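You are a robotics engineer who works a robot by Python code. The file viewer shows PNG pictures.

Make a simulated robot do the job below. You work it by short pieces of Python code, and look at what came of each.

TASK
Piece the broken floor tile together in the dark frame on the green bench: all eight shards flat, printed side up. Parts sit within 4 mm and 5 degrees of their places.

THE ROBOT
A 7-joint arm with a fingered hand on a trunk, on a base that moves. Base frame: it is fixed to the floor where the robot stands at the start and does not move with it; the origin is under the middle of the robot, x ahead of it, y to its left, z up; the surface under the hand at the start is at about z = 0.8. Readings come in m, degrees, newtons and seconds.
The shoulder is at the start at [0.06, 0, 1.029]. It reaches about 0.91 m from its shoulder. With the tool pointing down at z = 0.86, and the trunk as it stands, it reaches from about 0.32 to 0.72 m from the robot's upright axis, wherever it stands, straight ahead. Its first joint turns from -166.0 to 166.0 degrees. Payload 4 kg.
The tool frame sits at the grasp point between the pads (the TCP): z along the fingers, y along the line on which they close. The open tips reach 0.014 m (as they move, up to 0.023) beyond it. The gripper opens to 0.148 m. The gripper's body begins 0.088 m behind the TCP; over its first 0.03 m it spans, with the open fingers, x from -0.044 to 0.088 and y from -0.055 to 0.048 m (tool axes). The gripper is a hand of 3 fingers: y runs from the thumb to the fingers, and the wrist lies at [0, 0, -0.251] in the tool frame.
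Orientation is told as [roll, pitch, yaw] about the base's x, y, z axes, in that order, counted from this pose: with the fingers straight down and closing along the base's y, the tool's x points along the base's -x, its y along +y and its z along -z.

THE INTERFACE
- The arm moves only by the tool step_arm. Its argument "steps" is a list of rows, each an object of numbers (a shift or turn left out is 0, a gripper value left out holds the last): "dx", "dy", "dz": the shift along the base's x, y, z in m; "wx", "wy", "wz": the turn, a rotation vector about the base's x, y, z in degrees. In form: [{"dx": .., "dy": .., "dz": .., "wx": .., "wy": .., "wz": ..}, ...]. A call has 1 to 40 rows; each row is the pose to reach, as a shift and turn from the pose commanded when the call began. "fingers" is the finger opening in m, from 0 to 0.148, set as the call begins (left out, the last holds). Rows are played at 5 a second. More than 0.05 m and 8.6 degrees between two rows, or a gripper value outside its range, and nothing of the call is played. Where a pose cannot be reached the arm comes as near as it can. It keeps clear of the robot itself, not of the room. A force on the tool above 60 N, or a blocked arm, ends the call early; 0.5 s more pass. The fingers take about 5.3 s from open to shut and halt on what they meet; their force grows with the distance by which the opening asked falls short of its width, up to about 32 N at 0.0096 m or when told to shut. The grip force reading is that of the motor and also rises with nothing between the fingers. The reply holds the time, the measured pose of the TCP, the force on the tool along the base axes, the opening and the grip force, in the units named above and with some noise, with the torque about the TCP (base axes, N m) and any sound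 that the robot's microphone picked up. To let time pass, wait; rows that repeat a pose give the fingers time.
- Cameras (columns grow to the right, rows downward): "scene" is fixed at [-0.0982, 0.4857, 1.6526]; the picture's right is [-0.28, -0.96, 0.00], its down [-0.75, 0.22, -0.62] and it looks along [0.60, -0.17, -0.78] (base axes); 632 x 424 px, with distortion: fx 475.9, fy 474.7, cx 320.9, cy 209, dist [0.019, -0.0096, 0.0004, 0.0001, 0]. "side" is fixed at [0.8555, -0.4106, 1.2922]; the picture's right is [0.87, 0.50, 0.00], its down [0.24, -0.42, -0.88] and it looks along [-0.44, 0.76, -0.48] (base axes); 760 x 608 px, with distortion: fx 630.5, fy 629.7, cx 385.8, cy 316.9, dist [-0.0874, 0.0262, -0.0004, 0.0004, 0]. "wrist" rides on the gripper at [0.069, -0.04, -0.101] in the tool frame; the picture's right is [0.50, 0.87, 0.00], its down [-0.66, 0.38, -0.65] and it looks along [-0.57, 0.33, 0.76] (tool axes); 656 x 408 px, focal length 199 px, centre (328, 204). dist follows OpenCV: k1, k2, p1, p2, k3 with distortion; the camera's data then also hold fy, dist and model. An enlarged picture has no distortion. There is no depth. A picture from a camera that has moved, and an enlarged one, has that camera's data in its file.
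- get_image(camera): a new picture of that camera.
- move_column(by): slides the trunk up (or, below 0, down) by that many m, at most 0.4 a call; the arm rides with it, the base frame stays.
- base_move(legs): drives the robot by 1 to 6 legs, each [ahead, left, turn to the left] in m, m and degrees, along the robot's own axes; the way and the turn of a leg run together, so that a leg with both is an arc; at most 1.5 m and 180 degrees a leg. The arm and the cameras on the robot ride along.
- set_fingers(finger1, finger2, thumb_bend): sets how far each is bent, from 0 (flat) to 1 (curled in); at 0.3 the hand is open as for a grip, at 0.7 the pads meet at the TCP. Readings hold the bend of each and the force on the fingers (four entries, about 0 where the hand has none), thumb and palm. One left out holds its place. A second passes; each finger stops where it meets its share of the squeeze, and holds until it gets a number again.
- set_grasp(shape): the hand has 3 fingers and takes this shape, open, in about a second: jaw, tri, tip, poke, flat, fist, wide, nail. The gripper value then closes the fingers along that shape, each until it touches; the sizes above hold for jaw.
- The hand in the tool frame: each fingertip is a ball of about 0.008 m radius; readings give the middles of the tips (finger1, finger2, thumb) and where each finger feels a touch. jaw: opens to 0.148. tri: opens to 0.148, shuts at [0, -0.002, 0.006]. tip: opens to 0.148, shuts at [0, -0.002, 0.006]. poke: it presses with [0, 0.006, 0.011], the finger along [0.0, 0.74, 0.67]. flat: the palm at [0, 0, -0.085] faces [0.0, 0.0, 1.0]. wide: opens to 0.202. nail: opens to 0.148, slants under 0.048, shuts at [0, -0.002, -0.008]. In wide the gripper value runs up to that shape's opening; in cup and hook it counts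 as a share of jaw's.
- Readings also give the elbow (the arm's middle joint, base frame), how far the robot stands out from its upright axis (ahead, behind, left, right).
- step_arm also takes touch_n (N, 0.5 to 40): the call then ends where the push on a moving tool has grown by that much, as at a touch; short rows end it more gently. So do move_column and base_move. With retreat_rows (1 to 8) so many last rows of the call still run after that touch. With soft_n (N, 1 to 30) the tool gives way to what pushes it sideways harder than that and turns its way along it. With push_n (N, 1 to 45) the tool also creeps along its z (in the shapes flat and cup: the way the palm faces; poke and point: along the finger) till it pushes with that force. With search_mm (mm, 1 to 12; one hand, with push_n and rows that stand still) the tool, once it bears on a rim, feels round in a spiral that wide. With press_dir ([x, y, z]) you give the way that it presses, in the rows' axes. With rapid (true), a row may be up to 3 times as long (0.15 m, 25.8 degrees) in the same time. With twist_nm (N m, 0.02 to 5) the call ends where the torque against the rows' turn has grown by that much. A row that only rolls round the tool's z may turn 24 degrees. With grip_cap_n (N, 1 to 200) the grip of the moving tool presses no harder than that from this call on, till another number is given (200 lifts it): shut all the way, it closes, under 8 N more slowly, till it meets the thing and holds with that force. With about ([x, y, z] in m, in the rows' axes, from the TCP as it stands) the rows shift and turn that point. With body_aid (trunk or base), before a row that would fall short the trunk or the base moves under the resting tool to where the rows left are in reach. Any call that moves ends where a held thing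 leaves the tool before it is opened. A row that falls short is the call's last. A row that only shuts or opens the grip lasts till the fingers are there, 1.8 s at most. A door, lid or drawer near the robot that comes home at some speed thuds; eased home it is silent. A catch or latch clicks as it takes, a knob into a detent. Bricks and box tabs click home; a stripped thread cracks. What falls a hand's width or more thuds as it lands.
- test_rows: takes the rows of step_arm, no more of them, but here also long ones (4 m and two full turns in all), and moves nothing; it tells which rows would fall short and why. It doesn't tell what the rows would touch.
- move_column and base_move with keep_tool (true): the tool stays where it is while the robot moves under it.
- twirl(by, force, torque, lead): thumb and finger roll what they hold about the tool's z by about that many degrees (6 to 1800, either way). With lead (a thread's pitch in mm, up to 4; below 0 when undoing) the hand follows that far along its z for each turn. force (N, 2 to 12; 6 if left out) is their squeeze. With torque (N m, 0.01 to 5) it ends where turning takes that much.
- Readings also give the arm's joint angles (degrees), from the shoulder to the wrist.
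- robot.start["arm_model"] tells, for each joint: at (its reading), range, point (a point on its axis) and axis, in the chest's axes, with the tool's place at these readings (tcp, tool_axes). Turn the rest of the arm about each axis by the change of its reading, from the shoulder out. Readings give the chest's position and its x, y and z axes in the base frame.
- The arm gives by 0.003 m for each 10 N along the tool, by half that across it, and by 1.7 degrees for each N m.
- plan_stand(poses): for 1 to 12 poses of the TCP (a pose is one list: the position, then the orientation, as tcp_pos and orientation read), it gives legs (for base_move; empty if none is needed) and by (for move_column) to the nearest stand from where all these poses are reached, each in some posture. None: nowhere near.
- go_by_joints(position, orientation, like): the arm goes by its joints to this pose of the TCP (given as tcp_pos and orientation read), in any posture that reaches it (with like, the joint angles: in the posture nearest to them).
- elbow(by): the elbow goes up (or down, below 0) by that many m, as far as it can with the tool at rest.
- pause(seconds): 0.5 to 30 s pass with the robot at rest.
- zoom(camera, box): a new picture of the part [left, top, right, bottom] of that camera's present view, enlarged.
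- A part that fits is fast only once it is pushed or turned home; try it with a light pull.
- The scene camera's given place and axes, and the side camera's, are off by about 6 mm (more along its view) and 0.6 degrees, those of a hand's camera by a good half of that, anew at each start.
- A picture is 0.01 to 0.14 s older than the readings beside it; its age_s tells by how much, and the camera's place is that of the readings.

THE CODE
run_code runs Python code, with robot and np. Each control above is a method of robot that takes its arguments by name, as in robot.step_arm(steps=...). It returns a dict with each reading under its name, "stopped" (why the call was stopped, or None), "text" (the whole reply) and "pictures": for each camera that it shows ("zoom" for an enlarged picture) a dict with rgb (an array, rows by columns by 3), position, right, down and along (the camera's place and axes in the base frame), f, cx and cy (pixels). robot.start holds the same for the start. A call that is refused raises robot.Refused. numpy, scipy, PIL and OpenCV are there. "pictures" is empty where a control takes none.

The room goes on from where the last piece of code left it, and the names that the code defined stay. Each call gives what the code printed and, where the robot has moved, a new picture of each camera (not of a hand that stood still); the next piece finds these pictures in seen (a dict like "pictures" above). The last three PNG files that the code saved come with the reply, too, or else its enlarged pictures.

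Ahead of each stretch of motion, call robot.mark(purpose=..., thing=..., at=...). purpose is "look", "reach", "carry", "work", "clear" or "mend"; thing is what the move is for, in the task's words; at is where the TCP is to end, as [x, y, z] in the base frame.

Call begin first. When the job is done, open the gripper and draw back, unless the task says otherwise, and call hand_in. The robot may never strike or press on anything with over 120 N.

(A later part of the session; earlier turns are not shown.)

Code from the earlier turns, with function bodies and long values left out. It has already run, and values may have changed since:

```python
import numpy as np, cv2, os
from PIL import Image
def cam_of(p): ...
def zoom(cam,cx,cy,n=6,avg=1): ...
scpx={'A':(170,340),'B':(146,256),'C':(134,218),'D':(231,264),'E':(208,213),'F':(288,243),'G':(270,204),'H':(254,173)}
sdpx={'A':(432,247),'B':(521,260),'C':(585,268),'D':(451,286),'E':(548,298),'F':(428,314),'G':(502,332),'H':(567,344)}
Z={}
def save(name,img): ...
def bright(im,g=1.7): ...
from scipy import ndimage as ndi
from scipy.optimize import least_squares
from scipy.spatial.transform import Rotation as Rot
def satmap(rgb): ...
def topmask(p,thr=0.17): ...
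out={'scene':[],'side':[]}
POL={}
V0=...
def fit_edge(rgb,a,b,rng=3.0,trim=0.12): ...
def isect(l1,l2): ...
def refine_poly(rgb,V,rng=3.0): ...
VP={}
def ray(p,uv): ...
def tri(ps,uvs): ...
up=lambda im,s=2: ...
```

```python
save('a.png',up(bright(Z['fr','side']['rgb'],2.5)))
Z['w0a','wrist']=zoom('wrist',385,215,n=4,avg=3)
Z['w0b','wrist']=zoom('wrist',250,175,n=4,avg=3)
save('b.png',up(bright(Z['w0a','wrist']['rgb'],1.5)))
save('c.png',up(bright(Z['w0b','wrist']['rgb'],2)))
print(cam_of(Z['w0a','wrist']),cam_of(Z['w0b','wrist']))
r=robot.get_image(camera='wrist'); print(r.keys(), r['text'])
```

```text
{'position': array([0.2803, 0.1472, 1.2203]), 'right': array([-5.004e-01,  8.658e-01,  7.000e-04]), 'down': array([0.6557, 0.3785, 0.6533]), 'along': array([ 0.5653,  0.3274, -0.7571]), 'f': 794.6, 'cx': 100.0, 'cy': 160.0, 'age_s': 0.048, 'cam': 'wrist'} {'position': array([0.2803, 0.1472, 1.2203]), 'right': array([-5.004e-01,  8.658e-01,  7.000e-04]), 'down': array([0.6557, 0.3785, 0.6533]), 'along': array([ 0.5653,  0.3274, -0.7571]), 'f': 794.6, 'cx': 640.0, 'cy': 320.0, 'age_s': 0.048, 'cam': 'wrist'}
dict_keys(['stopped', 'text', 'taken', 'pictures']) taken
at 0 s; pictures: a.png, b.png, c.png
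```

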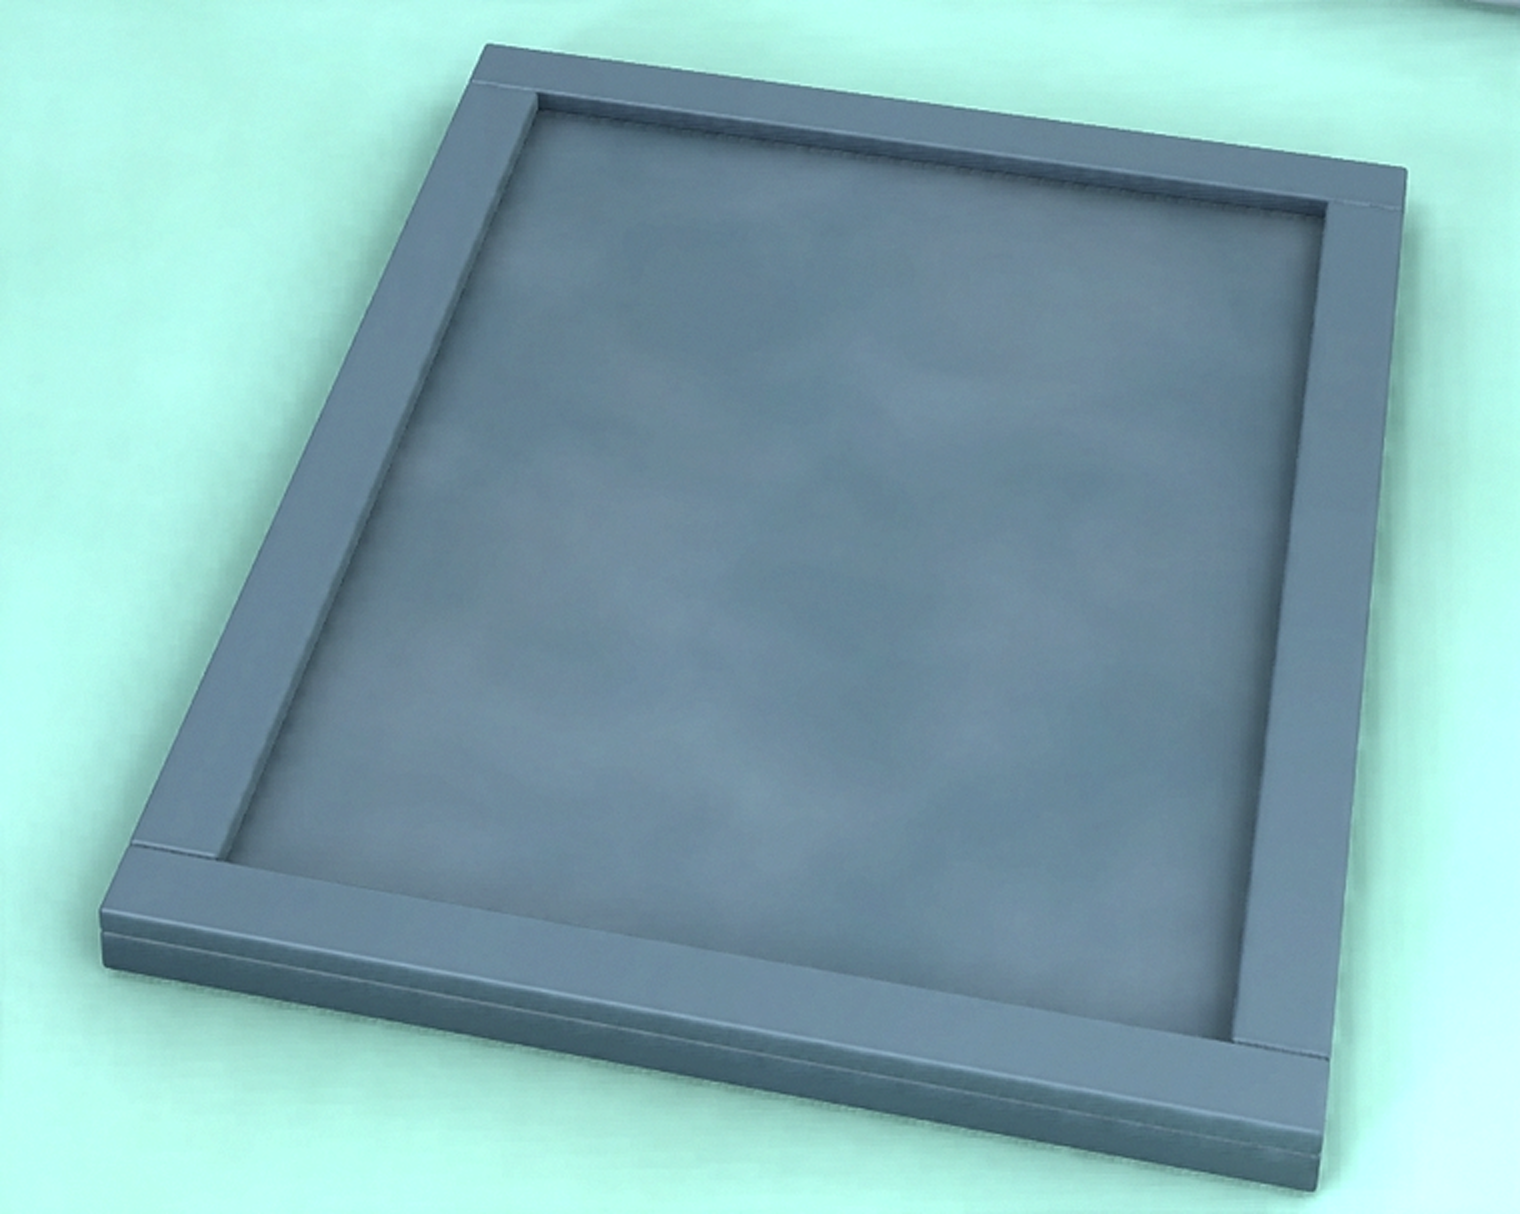

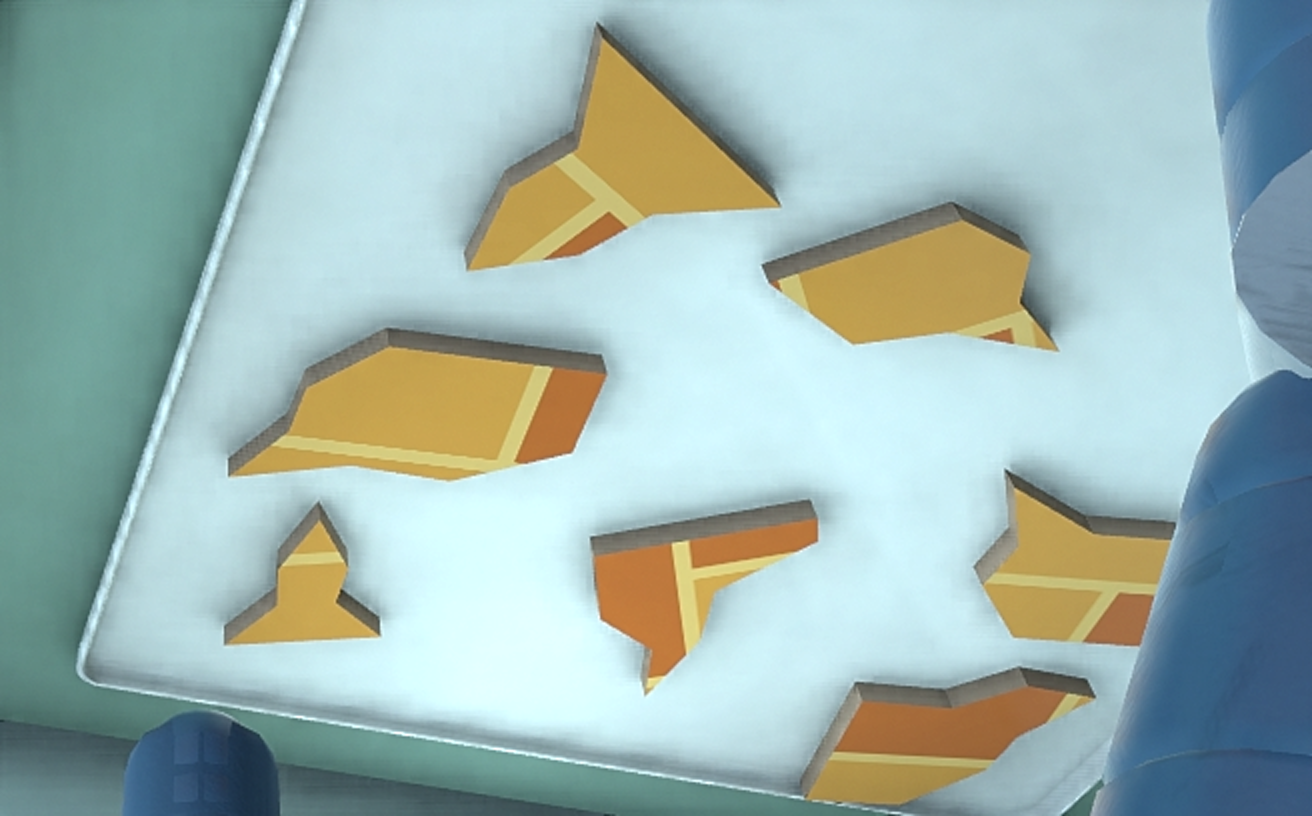

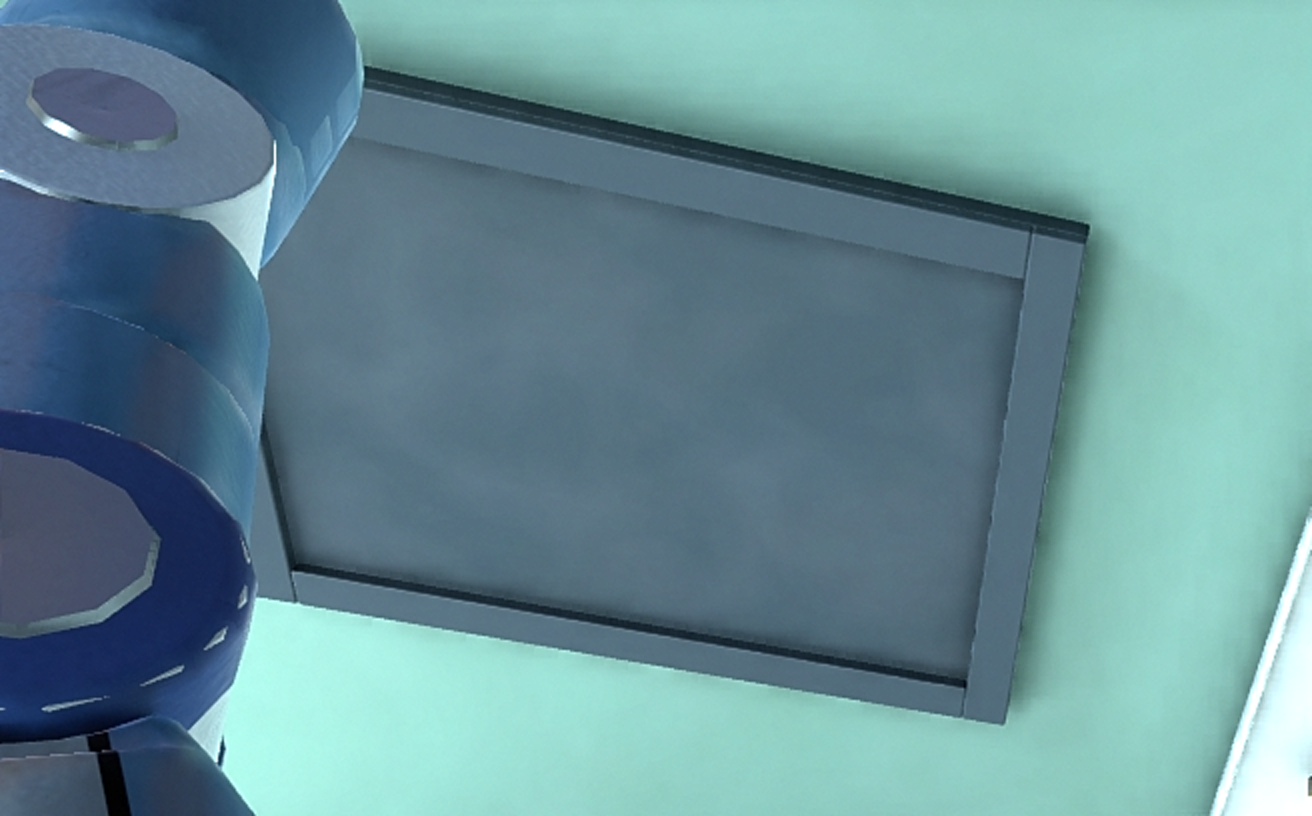

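```python
R0=np.diag([-1.,1,-1])
def Rtool(o): return Rot.from_euler('xyz',o,degrees=True).as_matrix()@R0
def Rcam(p): 
    R=np.stack([p['right'],p['down'],p['along']],1); u,_,v=np.linalg.svd(R); return u@v
CAL={'scene':np.zeros(6),'side':np.zeros(6),'wrist':np.zeros(6)}
def pose(p,cal=None):
    c=(cal or CAL)[p['cam']];R=p.get('_R')
    if R is None: R=p['_R']=Rcam(p)
    return p['position']+R@c[:3],R@Rot.from_rotvec(c[3:]).as_matrix()
def proj(p,X,cal=None):
    t,R=pose(p,cal);Y=(np.atleast_2d(X)-t)@R
    return np.stack([Y[:,0]/Y[:,2]*p['f']+p['cx']-0.5,Y[:,1]/Y[:,2]*p.get('fy',p['f'])+p['cy']-0.5],1)
def back(p,uv,z,cal=None):
    t,R=pose(p,cal);uv=np.atleast_2d(np.array(uv,float))
    d=np.stack([(uv[:,0]+.5-p['cx'])/p['f'],(uv[:,1]+.5-p['cy'])/p.get('fy',p['f']),np.ones(len(uv))],1)@R.T
    return t+d*((z-t[2])/d[:,2])[:,None]
K='ABCDEFGH'
W={k:np.array([tri([Z[k,'scene'],Z[k,'side']],[a,b])[0][:2] for a,b in zip(VP[k,'scene'],VP[k,'side'])]) for k in K}
z3=lambda P,z:np.c_[P,np.full(len(P),z)]
# wrist observations
pw=Z['w0a','wrist']
init={'F':[[600,37],[577,149],[508,186],[467,270],[580,255],[648,215],[780,207]],
'G':[[229,476],[353,466],[451,480],[573,452],[606,372],[390,346],[308,387],[289,432]],
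'D':[[766,281],[851,344],[951,333],[1058,351],[1021,302],[1030,254],[958,220]],
'H':[[381,637],[337,602],[347,567],[320,518],[278,568],[277,604],[225,644]],
'E':[[647,695],[700,648],[716,590],[817,541],[817,517],[593,554],[599,618],[648,649]]}
OBS=[]
for k in K:
    for c in ('scene','side'): OBS.append((Z[k,c],k,np.arange(len(W[k])),VP[k,c],0.8))
for k,v in init.items():
    v=np.array(v)/2-.25; vv=refine_poly(pw['rgb'],v,1.5); print(k,np.abs(vv-v).max().round(1),(proj(pw,z3(W[k],0.813))-vv).mean(0).round(1))
    OBS.append((pw,k,np.arange(len(v)),vv,0.6))
SG=np.array([[1,1],[1,-1],[-1,-1],[-1,1]])
def R2(a): return np.array([[np.cos(a),-np.sin(a)],[np.sin(a),np.cos(a)]])
def frpts(fr):
    cx,cy,th,a,b,z,w=fr
    return z3(np.vstack([SG*[a+w,b+w],SG*[a,b]])@R2(th).T+[cx,cy],z)
h=lambda v:np.array(v)/2-.25
OBS.append((Z['fr','scene'],'fr',np.arange(8),h([(82,358),(765,37),(1192,421),(478,801),(155,367),(757,80),(1120,407),(492,739)]),1.0))
OBS.append((Z['fr','side'],'fr',np.arange(8),h([(1408,168),(1322,1133),(100,908),(487,43),(1328,201),(1234,1041),(217,857),(537,92)]),1.0))
OBS.append((Z['w0b','wrist'],'fr',np.array([3,0,7,4,5]),h([(1087,241),(1005,724),(1024,279),(965,688),(291,571)]),0.7))
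s=robot.start
tips0=np.array([0.349,0.188,1.1187])+np.array(s['fingertips'])@Rtool(s['orientation']).T
FIX=[(Z['hand','scene'],tips0,h([(502,745),(290,355),(826,443)]),3.0),(Z['hand','side'],tips0,h([(654,909),(1240,990),(493,1089)]),3.5)]
for p,X,uv,sg in FIX: print(proj(p,X)-uv)
FR=np.array([0.6,0.1,0,0.07,0.1,0.815,0.014]);ZT=0.813
def bundle(verbose=True):
    global FR,ZT,W,CAL
    def unpack(x):
        cal={'scene':x[0:6],'side':x[6:12],'wrist':x[12:18]};fr=x[18:25];zt=x[25];i=26;w={}
        for k in K: n=len(W[k]);w[k]=x[i:i+2*n].reshape(n,2);i+=2*n
        return cal,fr,zt,w
    def res(x,det=False):
        cal,fr,zt,w=unpack(x);r=[]
        for p,k,idx,uv,sg in OBS:
            X=frpts(fr) if k=='fr' else z3(w[k],zt)
            r.append(((proj(p,X[idx],cal)-uv)/sg).ravel())
        for p,X,uv,sg in FIX: r.append(((proj(p,X,cal)-uv)/sg).ravel())
        for c,s_ in (('scene',1),('side',1),('wrist',.55)):
            r.append(cal[c]/(s_*np.array([.0035,.0035,.006,.0065,.0065,.0065])))
        return r if det else np.concatenate(r)
    x0=np.concatenate([CAL['scene'],CAL['side'],CAL['wrist'],FR,[ZT]]+[W[k].ravel() for k in K])
    so=least_squares(res,x0,loss='soft_l1',f_scale=1.5,x_scale=0.001)
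    CAL,FR,ZT,W=unpack(so.x)
    sd=np.sqrt(np.diag(np.linalg.inv(so.jac.T@so.jac)))
    if verbose:
        print([round(float(np.sqrt((q**2).mean())),2) for q in res(so.x,True)])
        for c in CAL: print(c,(CAL[c][:3]*1000).round(1),np.degrees(CAL[c][3:]).round(2))
        print('FR',FR.round(4),np.degrees(FR[2]),'ZT',ZT,'sd',(sd[18:28]*1000).round(2))
bundle()
for k in K:
    P=W[k];e=np.roll(P,-1,0)-P;L=np.linalg.norm(e,axis=1);a=np.degrees(np.arctan2(e[:,1],e[:,0]));t=(a-np.roll(a,1)+180)%360-180
    print(k,P.mean(0).round(4),'len',(L*1000).round(1),'int',(180-t).round(0))
```

```text
F 1.7 [-17.8  -0.7]
G 1.2 [-16.3  -1.2]
D 2.1 [-18.4  -1.3]
H 0.8 [-15.1  -1.4]
E 1.5 [-14.9  -2.1]
[[-10.60779148   9.82300731]
 [ -7.72255937  10.55964317]
 [-11.78922888  10.19741231]]
[[-15.07845663  -4.7972576 ]
 [-14.92110321  -5.20647151]
 [-14.53114169  -4.88191401]]
[0.16, 0.23, 0.1, 0.16, 0.41, 0.37, 0.51, 0.73, 0.32, 0.43, 0.23, 0.22, 0.3, 0.19, 0.37, 0.23, 0.35, 0.25, 0.36, 0.33, 1.7, 0.59, 0.46, 0.89, 0.33, 0.27, 0.65, 0.45, 1.2]
scene [1.5 1.4 2.7] [-0.21 -0.46  0.12]
side [-2.5 -0.8 -2.7] [ 0.06 -0.11 -0.22]
wrist [ 1.6 -2.   0.5] [-0.06 -0.45 -0.28]
FR [0.6143 0.1082 0.2904 0.0812 0.1109 0.811  0.0148] 16.638121779622026 ZT 0.8126285772992378 sd [1.58 1.31 2.91 0.41 0.53 1.59 0.18 1.57 1.59 2.2 ]
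A [0.3329 0.6603] len [46.5 36.2 51.7 82.8 45.3 38.1 45.4] int [ 45. 153. 212.  58.  61. 212. 159.]
B [0.5212 0.6867] len [34.8 24.3 39.4 83.8 35.5 52.1 36.  46.4] int [ 36. 216. 129. 131.  90. 123. 147. 208.]
C [0.6276 0.7232] len [43.5 40.9 26.6 36.8 32.8 31.3 39.9 75.5] int [ 90. 133. 145. 208.  65. 133. 219.  87.]
D [0.4509 0.5304] len [44.1 31.1 41.9 31.  20.8 29.7 61.4] int [ 63. 131. 203.  34. 215. 126. 127.]
E [0.6151 0.5633] len [41.7 30.7 44.9 13.3 83.6 39.7 31.  32.3] int [ 27. 158. 228. 117.  90.  93. 142. 226.]
F [0.4752 0.401 ] len [39.1 24.4 35.1 36.4 26.4 40.4 90.4] int [ 49. 230. 144.  63. 153. 214.  47.]
G [0.5931 0.4073] len [45.5 38.  45.4 39.6 77.7 33.7 22.1 32.5] int [ 39. 201. 148. 119.  90. 135. 140. 208.]
H [0.687  0.4292] len [29.5 21.  30.7 32.5 22.4 33.2 64.8] int [ 53. 233. 145.  51. 152. 221.  44.]
at 0 s; pictures: none, as the robot has not moved
```

```python
TIP={'A':0,'B':0,'C':4,'D':3,'E':0,'F':3,'G':0,'H':3}
RING='AGHDECFB'
# outer edges: (shard, edge index, outward normal angle index) 0:+y short side(A)
OUT=[('B',4,0),('A',3,0),('G',3,0),('G',4,1),('H',6,1),('D',6,1),('E',3,1),('E',4,2),('C',7,2),('C',0,3),('F',6,3),('B',3,3)]
NRM=np.array([[0,1],[-1,0],[0,-1],[1,0]])
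def centroid(P):
    x,y=P.T;x1,y1=np.roll(x,-1),np.roll(y,-1);c=x*y1-x1*y;A=c.sum()/2
    return np.array([((x+x1)*c).sum(),((y+y1)*c).sum()])/(6*A),A
def solve_layout():
    global LOC,C0,LAY
    C0={k:centroid(W[k])[0] for k in K};LOC={k:W[k]-C0[k] for k in K}
    x0=[]
    for k in K:
        _,e,sd=[o for o in OUT if o[0]==k][0];P=LOC[k];d=P[(e+1)%len(P)]-P[e]
        th=np.arctan2(*NRM[sd][::-1])-np.arctan2(-d[0],d[1]);x0+=[*(-R2(th)@P[TIP[k]]),th]
    def res(x):
        Q={k:LOC[k]@R2(x[3*i+2]).T+x[3*i:3*i+2] for i,k in enumerate(K)};g,a,b=x[24:];r=[]
        for k,e,sd in OUT:
            for j in (e,e+1): r.append(Q[k][j%len(Q[k])]@NRM[sd]-(b if sd%2==0 else a))
        for i,k in enumerate(RING):
            m=RING[(i+1)%8];P=Q[k][(TIP[k]-np.arange(4))%len(Q[k])];S=Q[m][(TIP[m]+np.arange(4))%len(Q[m])]
            for j in range(3):
                d=P[j+1]-P[j];n=np.array([-d[1],d[0]])/np.linalg.norm(d)
                for t in (.15,.85): r.append((S[j]*(1-t)+S[j+1]*t-P[j])@n-g)
        return np.array(r)*1000
    so=least_squares(res,x0+[.001,.08,.11]);x=so.x
    LAY={k:x[3*i:3*i+3] for i,k in enumerate(K)}
    print('gap,a,b',(x[24:]*1000).round(2),'rms',np.sqrt((so.fun**2).mean()).round(3),'max',np.abs(so.fun).max().round(2))
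solve_layout()
def target(k,flip):
    a=FR[2]+np.pi*flip;return np.r_[R2(a)@LAY[k][:2]+FR[:2],(LAY[k][2]+a+np.pi)%(2*np.pi)-np.pi]
for fl in (0,1): print(fl,{k:round(np.degrees(target(k,fl)[2])) for k in K})
def undist(p,uv):
    Km=np.array([[p['f'],0,p['cx']],[0,p['fy'],p['cy']],[0,0,1]])
    return cv2.undistortPoints(np.array(uv,float)[:,None],Km,p['dist'],P=Km)[:,0]
ps=dict(robot.start['pictures']['scene'],cam='scene');pd=dict(robot.start['pictures']['side'],cam='side')
BENCH=back(ps,undist(ps,[(120,421),(619,139),(490,49),(52,217)]),0.801);print('bench',BENCH.round(3))
TRAY=back(ps,undist(ps,[(146,378),(362,260),(270,142),(85,216)]),0.808);print('tray',TRAY.round(3))
# thickness from bottom edges in the side view
for k,e in (('H',3),('H',4),('H',5),('G',6),('G',7),('F',0),('F',2),('E',5),('C',7)):
    p=Z[k,'side'];P=W[k][[e,(e+1)%len(W[k])]];uv=proj(p,z3(P,ZT-0.0095));a,b,sc=fit_edge(p['rgb'],uv[0],uv[1],5)
    d=b-a;n=np.array([-d[1],d[0]])
    t=least_squares(lambda t:(proj(p,z3(P,ZT-t[0]))-a)@n/np.linalg.norm(n),[0.009]).x[0];print(k,e,round(t*1000,2),end='; ')
# frame vertical sizes
p=Z['fr','side'];X=frpts(FR)
for i in (1,2,4,7): print(i,[(2*proj(p,X[i]-[0,0,d])[0]+.5).round(0).tolist() for d in (0,.003,.004,.005,.009,.01)])
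im=np.full((1000,800,3),255,np.uint8);S=4000
T=lambda P:np.round((np.atleast_2d(P)*[S,-S]+[400,500])*16).astype(np.int32)
cv2.polylines(im,[T(SG*FR[3:5])],True,(0,0,0),1,cv2.LINE_AA,4)
gx,gy=np.meshgrid(np.arange(800),np.arange(1000));G=np.c_[(gx.ravel()-400)/S,(500-gy.ravel())/S]
for k in K:
    Q=LOC[k]@R2(LAY[k][2]).T+LAY[k][:2];m=np.zeros((1000,800),np.uint8);cv2.fillPoly(m,[T(Q)],1,8,4)
    uv=proj(Z[k,'scene'],z3((G-LAY[k][:2])@R2(LAY[k][2])+C0[k],ZT)).reshape(1000,800,2).astype(np.float32)
    w=cv2.remap(bright(Z[k,'scene']['rgb']),uv[...,0],uv[...,1],1);im[m>0]=w[m>0]
    cv2.putText(im,k,tuple(int(v) for v in T(LAY[k][:2])[0]//16),0,1,(0,0,255),2)
save('a.png',im)
```

```text
gap,a,b [  0.78  79.88 109.95] rms 0.072 max 0.25
0 {'A': 12, 'B': -8, 'C': -9, 'D': -39, 'E': 61, 'F': -151, 'G': -4, 'H': 161}
1 {'A': -168, 'B': 172, 'C': 171, 'D': 141, 'E': -119, 'F': 29, 'G': 176, 'H': -19}
bench [[ 0.205  0.754  0.801]
 [ 0.555 -0.482  0.801]
 [ 1.006 -0.363  0.801]
 [ 0.694  0.892  0.801]]
tray [[0.263 0.707 0.808]
 [0.389 0.263 0.808]
 [0.787 0.373 0.808]
 [0.67  0.818 0.808]]
H 3 10.11; H 4 10.06; H 5 10.05; G 6 10.02; G 7 9.93; F 0 10.02; F 2 10.07; E 5 10.09; C 7 10.04; 1 [[1324.0, 1133.0], [1322.0, 1147.0], [1321.0, 1152.0], [1321.0, 1156.0], [1318.0, 1175.0], [1317.0, 1180.0]]
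2 [[100.0, 908.0], [101.0, 922.0], [101.0, 927.0], [101.0, 931.0], [103.0, 950.0], [103.0, 954.0]]
4 [[1328.0, 201.0], [1327.0, 213.0], [1326.0, 217.0], [1326.0, 221.0], [1324.0, 237.0], [1323.0, 242.0]]
7 [[537.0, 92.0], [537.0, 104.0], [537.0, 108.0], [537.0, 112.0], [537.0, 128.0], [537.0, 132.0]]
at 0 s; pictures: a.png
```

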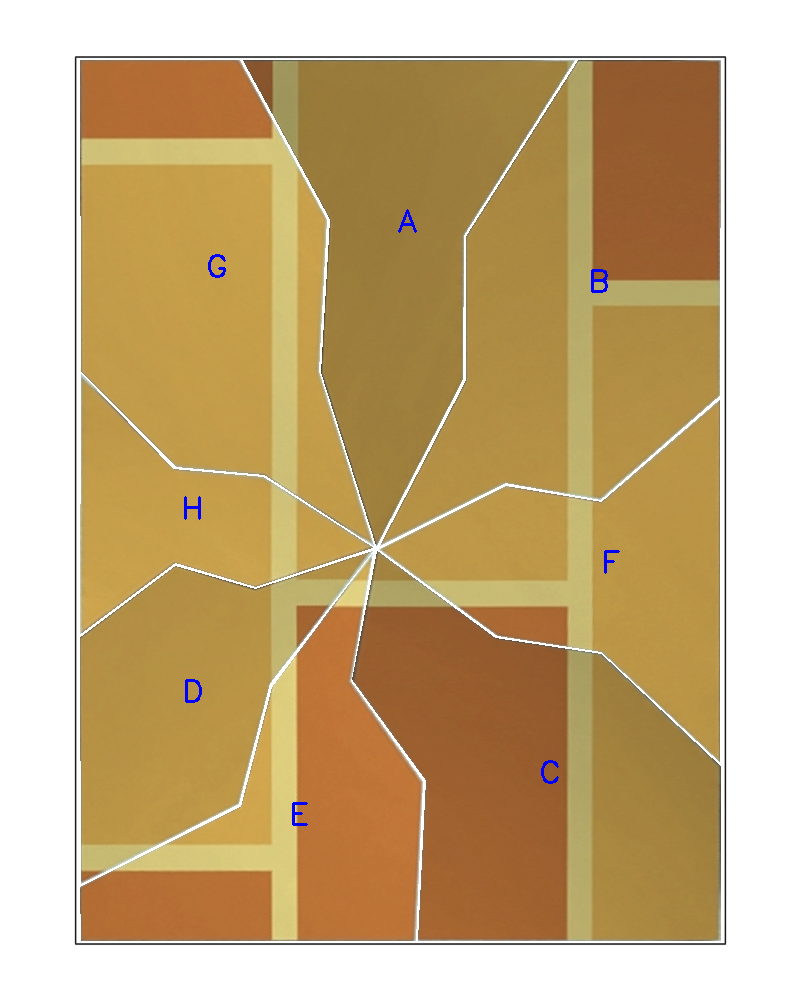

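```python
for k in K: print(k,C0[k].round(3),target(k,0).round(3))
def ps_(L):
    try:
        r=robot.plan_stand(poses=[[float(p[0]),float(p[1]),0.828,0,0,0] for p in L]);return r['text']
    except Exception as e: return str(e)
print('all',ps_([C0[k] for k in K]+[target(k,0) for k in 'CEG']))
for k in K: print(k,ps_([C0[k],target(k,0)]))
print('C only',ps_([C0['C']]))
print('noC',ps_([C0[k] for k in 'ABDEFGH']+[target(k,0) for k in 'CEG']))
a=zoom('scene',520,350,n=2.5);b=zoom('side',100,480,n=2.2);c=zoom('wrist',340,30,n=3)
save('a.png',up(bright(a['rgb'],2)));save('b.png',bright(b['rgb'],2));save('c.png',bright(c['rgb'],2))
```

```text
A [0.333 0.669] [0.595 0.172 0.209]
B [0.525 0.699] [ 0.645  0.172 -0.134]
C [0.638 0.717] [ 0.668  0.051 -0.16 ]
D [0.453 0.521] [ 0.577  0.044 -0.676]
E [0.61  0.554] [0.611 0.022 1.066]
F [0.469 0.403] [ 0.668  0.105 -2.632]
G [0.583 0.415] [ 0.552  0.148 -0.073]
H [0.691 0.431] [0.563 0.088 2.812]
all legs: [[0.075, 0.375, 0.0]]
by: 0.1
A legs: [[0.075, 0.225, 0.0]]
by: 0.0
B legs: [[0.075, 0.3, 0.0]]
by: 0.0
C legs: [[0.075, 0.375, 0.0]]
by: 0.1
D legs: [[0.15, 0.075, 0.0]]
by: 0.0
E legs: [[0.075, 0.3, 0.0]]
by: 0.0
F legs: [[0.075, 0.075, 0.0]]
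by: 0.0
G legs: [[0.075, 0.15, 0.0]]
by: 0.0
H legs: [[0.075, 0.3, 0.0]]
by: 0.0
C only legs: [[0.075, 0.375, 0.0], [0.0, 0.0, 15.0]]
by: 0.0
noC legs: [[0.075, 0.3, 0.0]]
by: 0.0
at 0 s; pictures: scene, wrist, side, a.png, b.png, c.png
```

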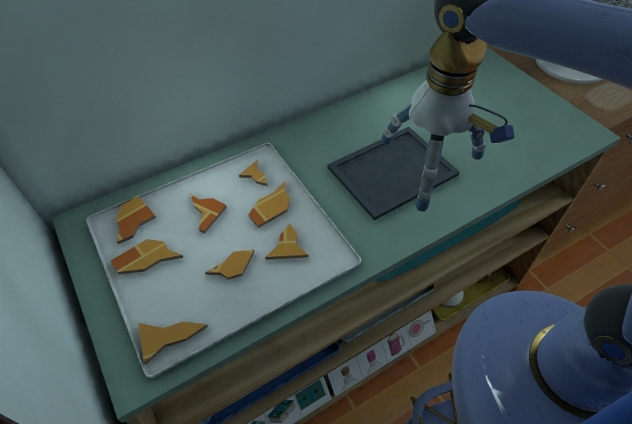

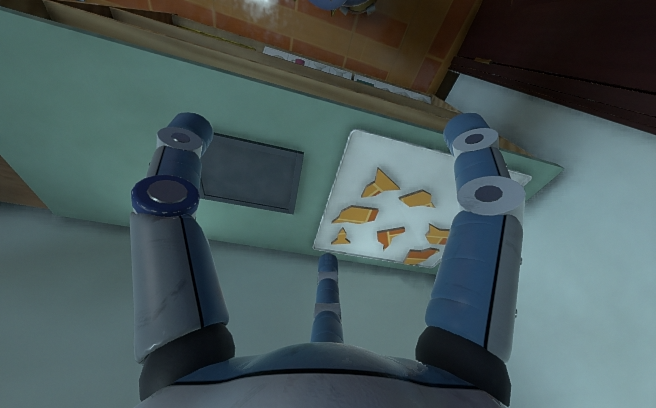

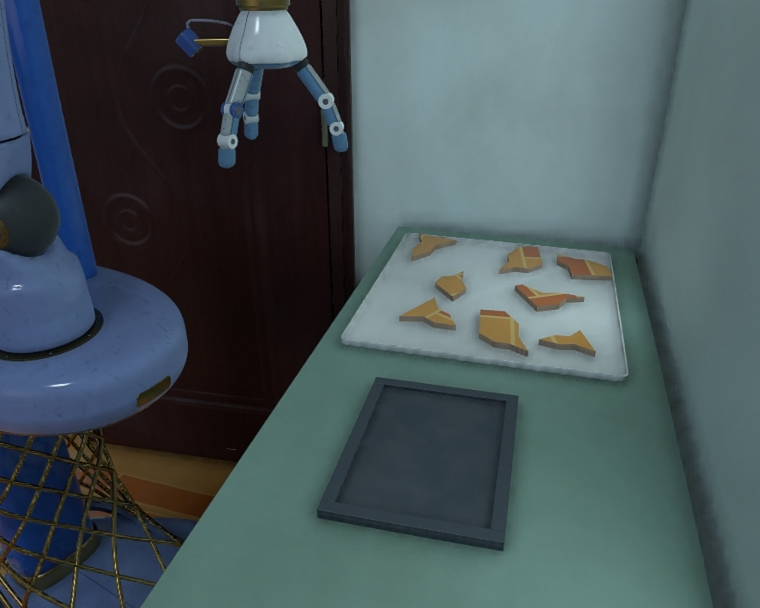

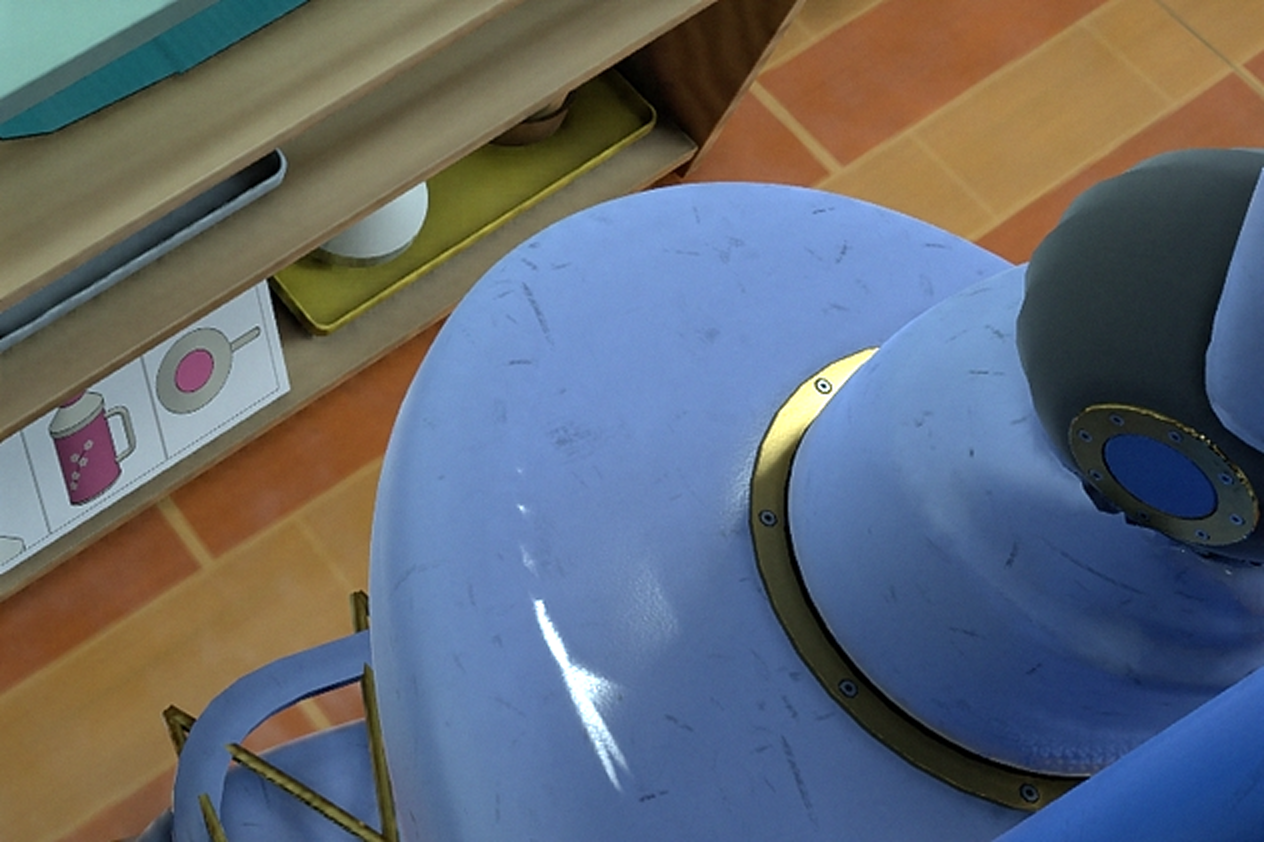

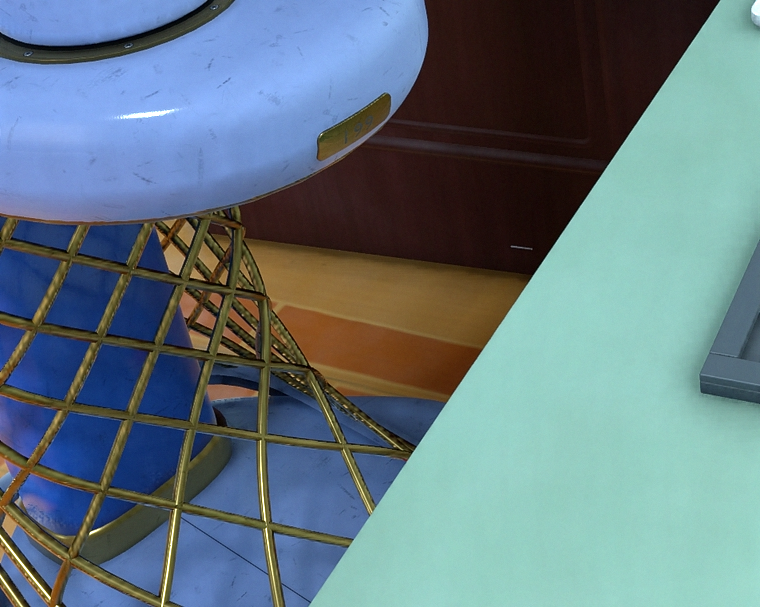

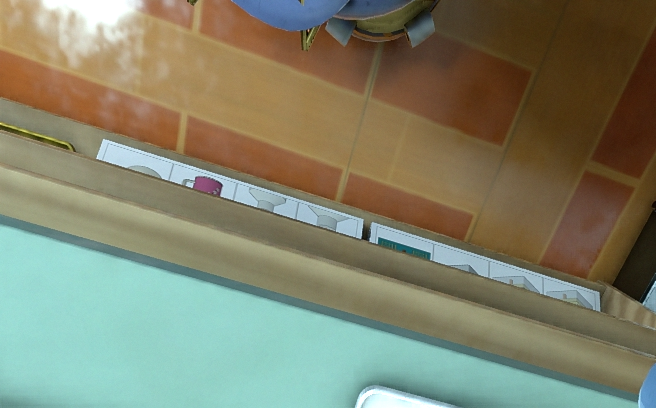

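```python
for uv in ((358,592),(165,708)):
    print(tri([a,c],[np.array(uv)/2,(307,50)]))
for z in (0.03,0.1,0.2): print(z,back(c,[(307,50),(413,46),(345,44),(435,30),(290,30),(380,40)],z).round(3).tolist())
pts=np.array([(370,620),(380,500),(420,370),(500,262),(600,203),(720,183),(850,197),(950,232),(395,830)])/2
for z in (0.78,0.8,0.82):
    P=back(a,pts,z)[:,:2];so=least_squares(lambda x:np.linalg.norm(P-x[:2],axis=1)-x[2],[0,0,.2]);print(z,so.x.round(3),so.fun.round(3),(P@[.962,.272]).max())
print(back(c,[(0,100),(300,205),(600,283)],0.0)@[.962,.272,0],back(c,[(0,100),(300,205),(600,283)],0.1)@[.962,.272,0])
print(tri([a,c],[np.array((289,390))/2,(104,139)]))
w=robot.get_image(camera='wrist')['pictures']['wrist']
save('a.png',up(bright(w['rgb'],2)))
```

```text
(array([0.22085337, 0.11879647, 0.55621805]), np.float64(0.037084518860551405))
(array([0.23365552, 0.13867204, 0.3057644 ]), np.float64(0.004496438188167468))
0.03 [[0.228, 0.133, 0.03], [0.148, 0.264, 0.03], [0.196, 0.178, 0.03], [0.119, 0.281, 0.03], [0.223, 0.102, 0.03], [0.167, 0.219, 0.03]]
0.1 [[0.231, 0.134, 0.1], [0.156, 0.257, 0.1], [0.201, 0.176, 0.1], [0.129, 0.273, 0.1], [0.226, 0.104, 0.1], [0.174, 0.215, 0.1]]
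0.2 [[0.236, 0.136, 0.2], [0.167, 0.248, 0.2], [0.207, 0.174, 0.2], [0.142, 0.262, 0.2], [0.231, 0.108, 0.2], [0.183, 0.209, 0.2]]
0.78 [0.053 0.006 0.193] [-0.004 -0.006 -0.003  0.003  0.005  0.003 -0.    -0.005  0.006] 0.24791738842389002
0.8 [0.05  0.017 0.189] [-0.004 -0.005 -0.003  0.002  0.005  0.003 -0.    -0.005  0.006] 0.2430740513631106
0.82 [0.046 0.028 0.184] [-0.004 -0.005 -0.002  0.002  0.005  0.003 -0.    -0.005  0.006] 0.23823071430233123
[0.42617052 0.44297074 0.42305778] [0.41648649 0.43190811 0.41362918]
(array([ 0.4483081 , -0.066618  ,  0.13693913]), np.float64(0.006389376921084766))
at 0 s; pictures: a.png
```

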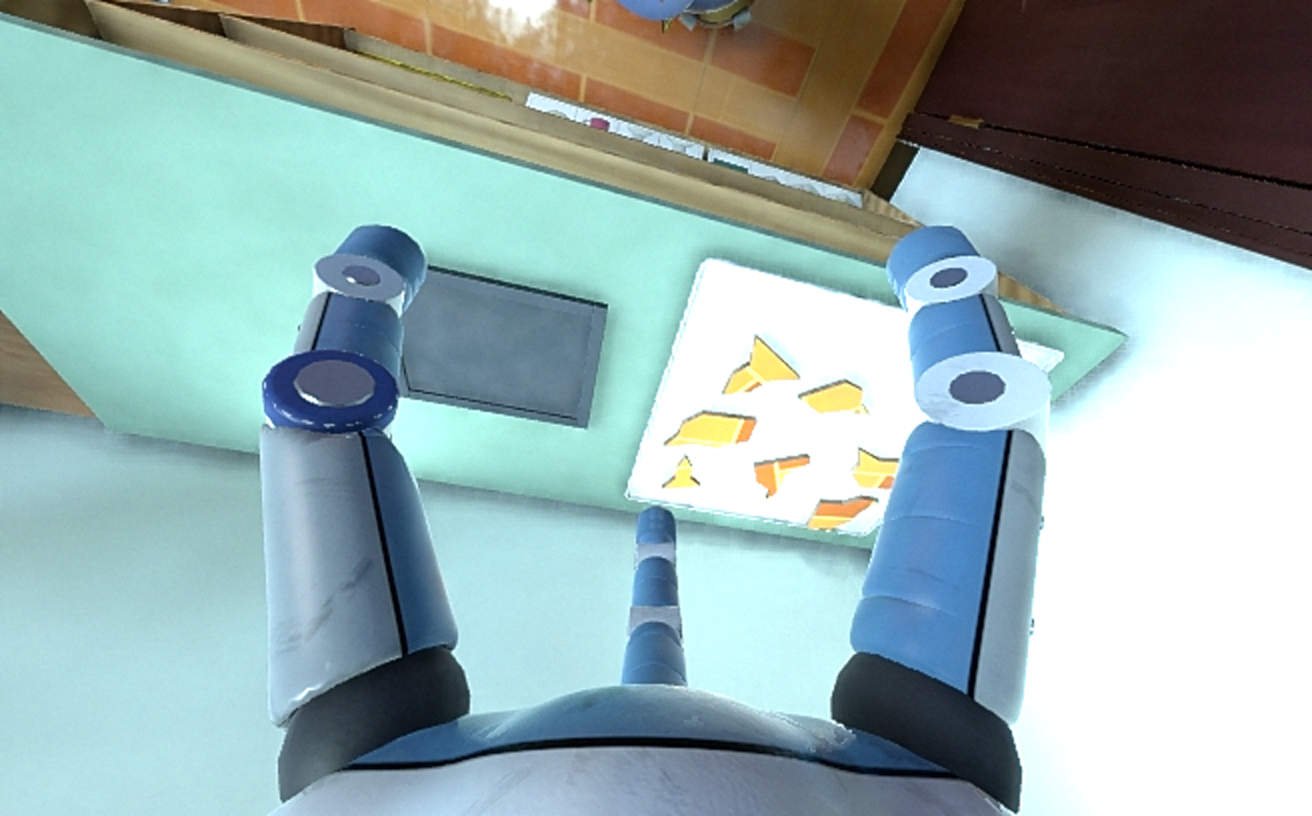

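```python
def sdist(P,X):
    A=P;B=np.roll(P,-1,0);E=B-A
    D=X[...,None,:]-A;t=np.clip((D*E).sum(-1)/(E*E).sum(-1),0,1);Vv=D-t[...,None]*E;d=np.linalg.norm(Vv,axis=-1)
    j=d.argmin(-1);v=np.take_along_axis(Vv,j[...,None,None],-2)[...,0,:];dm=d.min(-1)
    return dm,v/np.maximum(dm,1e-9)[...,None]
def hit(P,c,u,rb=0.008):
    # c (N,2), u (2,) -> outermost radius where the ball touches, normal
    A=P;E=np.roll(P,-1,0)-A;L=np.linalg.norm(E,axis=1);T=E/L[:,None];N=np.c_[T[:,1],-T[:,0]]
    den=N@u;D=c[:,None]-A
    with np.errstate(all='ignore'):
        r=(rb-(D*N).sum(-1))/den;s=(D*T).sum(-1)+r*(T@u);r=np.where((den>1e-6)&(s>=0)&(s<=L),r,-1)
        b=D@u;q=b*b-((D*D).sum(-1)-rb*rb);r2=np.where(q>0,-b+np.sqrt(q),-1)
    rr=np.maximum(r.max(1),r2.max(1));_,n=sdist(P,c+rr[:,None]*u)
    return rr,np.degrees(np.arctan2(u[0]*n[:,1]-u[1]*n[:,0],n@u))
FANG=np.array([150,30,270.])
def fdirs(yaw): a=np.radians(FANG+yaw);return np.c_[np.cos(a),np.sin(a)]
g=np.arange(-0.03,0.0301,0.0005);GX,GY=np.meshgrid(g,g,indexing='ij');CC=np.c_[GX.ravel(),GY.ravel()]
CAND={}
for k in K:
    L=[]
    for yaw in range(0,120,2):
        U=fdirs(yaw);hs=[hit(LOC[k],CC,u) for u in U];r=np.array([x[0] for x in hs]);an=np.array([x[1] for x in hs])
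        am=ndi.maximum_filter(np.abs(an).max(0).reshape(GX.shape),5).ravel()
        sp=r.max(0)-r.min(0)
        Pc=CC[None]+(r-0.008)[...,None]*U[:,None]
        cr=lambda a,b:a[...,0]*b[...,1]-a[...,1]*b[...,0]
        ar=np.array([cr(Pc[(i+1)%3],Pc[(i+2)%3]) for i in range(3)]);bc=ar/(ar.sum(0)+1e-12)
        cost=am+sp*1000*0.7+12*(np.abs(bc).max(0)-.33)+1000*(r.min(0)<0.014)
        i=cost.argmin();L.append((cost[i],yaw,CC[i],r[:,i],an[:,i],bc[:,i],am[i]))
    CAND[k]=L;cs=np.array([x[0] for x in L])
    for i in np.argsort(cs):
        if cs[i]<=min(cs[(i+d)%60] for d in range(-4,5)) and cs[i]<cs.min()+14:
            x=L[i];print(k,round(x[0],1),'yaw',x[1],(x[2]*1000).round(1),'r',(x[3]*1000).round(1),'ang',x[4].round(0),'bc',x[5].round(2),round(x[6]))
im=np.full((1100,1200,3),255,np.uint8)
T=lambda P:np.round(((np.atleast_2d(P)[:,:2]-[0.25,0.82])*[2200,-2200])).astype(np.int32)
cv2.polylines(im,[T(TRAY)],True,(0,0,0),1)
for k in K:
    cv2.fillPoly(im,[T(W[k])],(230,180,80));x=min(CAND[k],key=lambda x:x[0]);c_=C0[k]+x[2]
    cv2.putText(im,k,tuple(T(C0[k])[0].tolist()),0,.8,(0,0,0),2);cv2.circle(im,tuple(T(C0[k])[0].tolist()),3,(255,0,0),-1)
    for u,r in zip(fdirs(x[1]),x[3]):
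        cv2.circle(im,tuple(T(c_+r*u)[0].tolist()),18,(0,0,255),1);cv2.line(im,tuple(T(c_)[0].tolist()),tuple(T(c_+r*u)[0].tolist()),(0,0,255),1)
save('a.png',im)
```

```text
A 5.4 yaw 64 [-1. 19.] r [31.4 31.7 31.8] ang [-1.  1. -2.] bc [ 0.61 -0.2   0.59] 2
B 15.4 yaw 8 [  1.5 -13. ] r [46.1 46.  45.8] ang [ 14. -14.   7.] bc [0.44 0.45 0.1 ] 14
B 20.0 yaw 56 [ 2.5 15. ] r [47.2 59.4 53.6] ang [-2. -1.  9.] bc [0.51 0.08 0.4 ] 9
C 18.3 yaw 86 [ 14.  -12.5] r [51.5 58.8 51.9] ang [-1. -9.  2.] bc [0.32 0.54 0.14] 11
C 21.9 yaw 26 [-11.   -1.5] r [50.6 48.6 50.8] ang [19. 17. -0.] bc [0.16 0.46 0.38] 19
C 25.4 yaw 116 [-7.  -2.5] r [54.3 74.1 60.5] ang [ 0.  0. -0.] bc [0.34 0.23 0.43] 10
C 26.2 yaw 48 [ 9.5 -5.5] r [43.1 44.4 41.4] ang [  5.  -5. -22.] bc [0.48 0.39 0.14] 22
D 16.8 yaw 92 [ 1.5 -4. ] r [31.3 44.3 35.5] ang [-6.  7.  0.] bc [0.34 0.34 0.32] 7
D 24.7 yaw 24 [  8. -14.] r [44.  31.9 44. ] ang [  9. -13.  -3.] bc [ 0.44  0.59 -0.03] 13
D 24.8 yaw 108 [-7.   2.5] r [34.2 34.  34.3] ang [-22.  -9.  23.] bc [0.36 0.16 0.48] 23
E 14.5 yaw 82 [  7.5 -10. ] r [35.1 33.9 32.3] ang [-6.  9. -1.] bc [0.24 0.65 0.12] 9
F 21.3 yaw 16 [-13.5   4.5] r [23.4 31.6 32.5] ang [  1. -12.  12.] bc [-0.08  0.52  0.56] 12
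F 23.6 yaw 74 [-4.  -2.5] r [55.7 64.9 66.8] ang [-1. -6. -7.] bc [0.32 0.34 0.35] 16
G 20.5 yaw 110 [-14.   10.5] r [52.2 53.2 47.4] ang [-14.  -0.  -2.] bc [0.43 0.05 0.51] 14
G 23.0 yaw 32 [  5.5 -10.5] r [43.  46.8 46. ] ang [ 19. -12. -16.] bc [0.45 0.43 0.12] 19
G 28.2 yaw 94 [-1.  9.] r [54.5 54.9 36.5] ang [ -4. -13.  14.] bc [0.38 0.16 0.46] 14
G 31.5 yaw 80 [-7.  16.5] r [44.2 44.3 43.9] ang [-29.   1.  28.] bc [0.48 0.   0.52] 29
H 18.1 yaw 2 [11.  6.] r [24.8 21.  23.5] ang [ 10.   3. -12.] bc [ 0.61 -0.21  0.6 ] 12
H 30.7 yaw 60 [5. 6.] r [63.3 40.  50. ] ang [-1. -7. -3.] bc [0.35 0.33 0.32] 14
at 0 s; pictures: a.png
```

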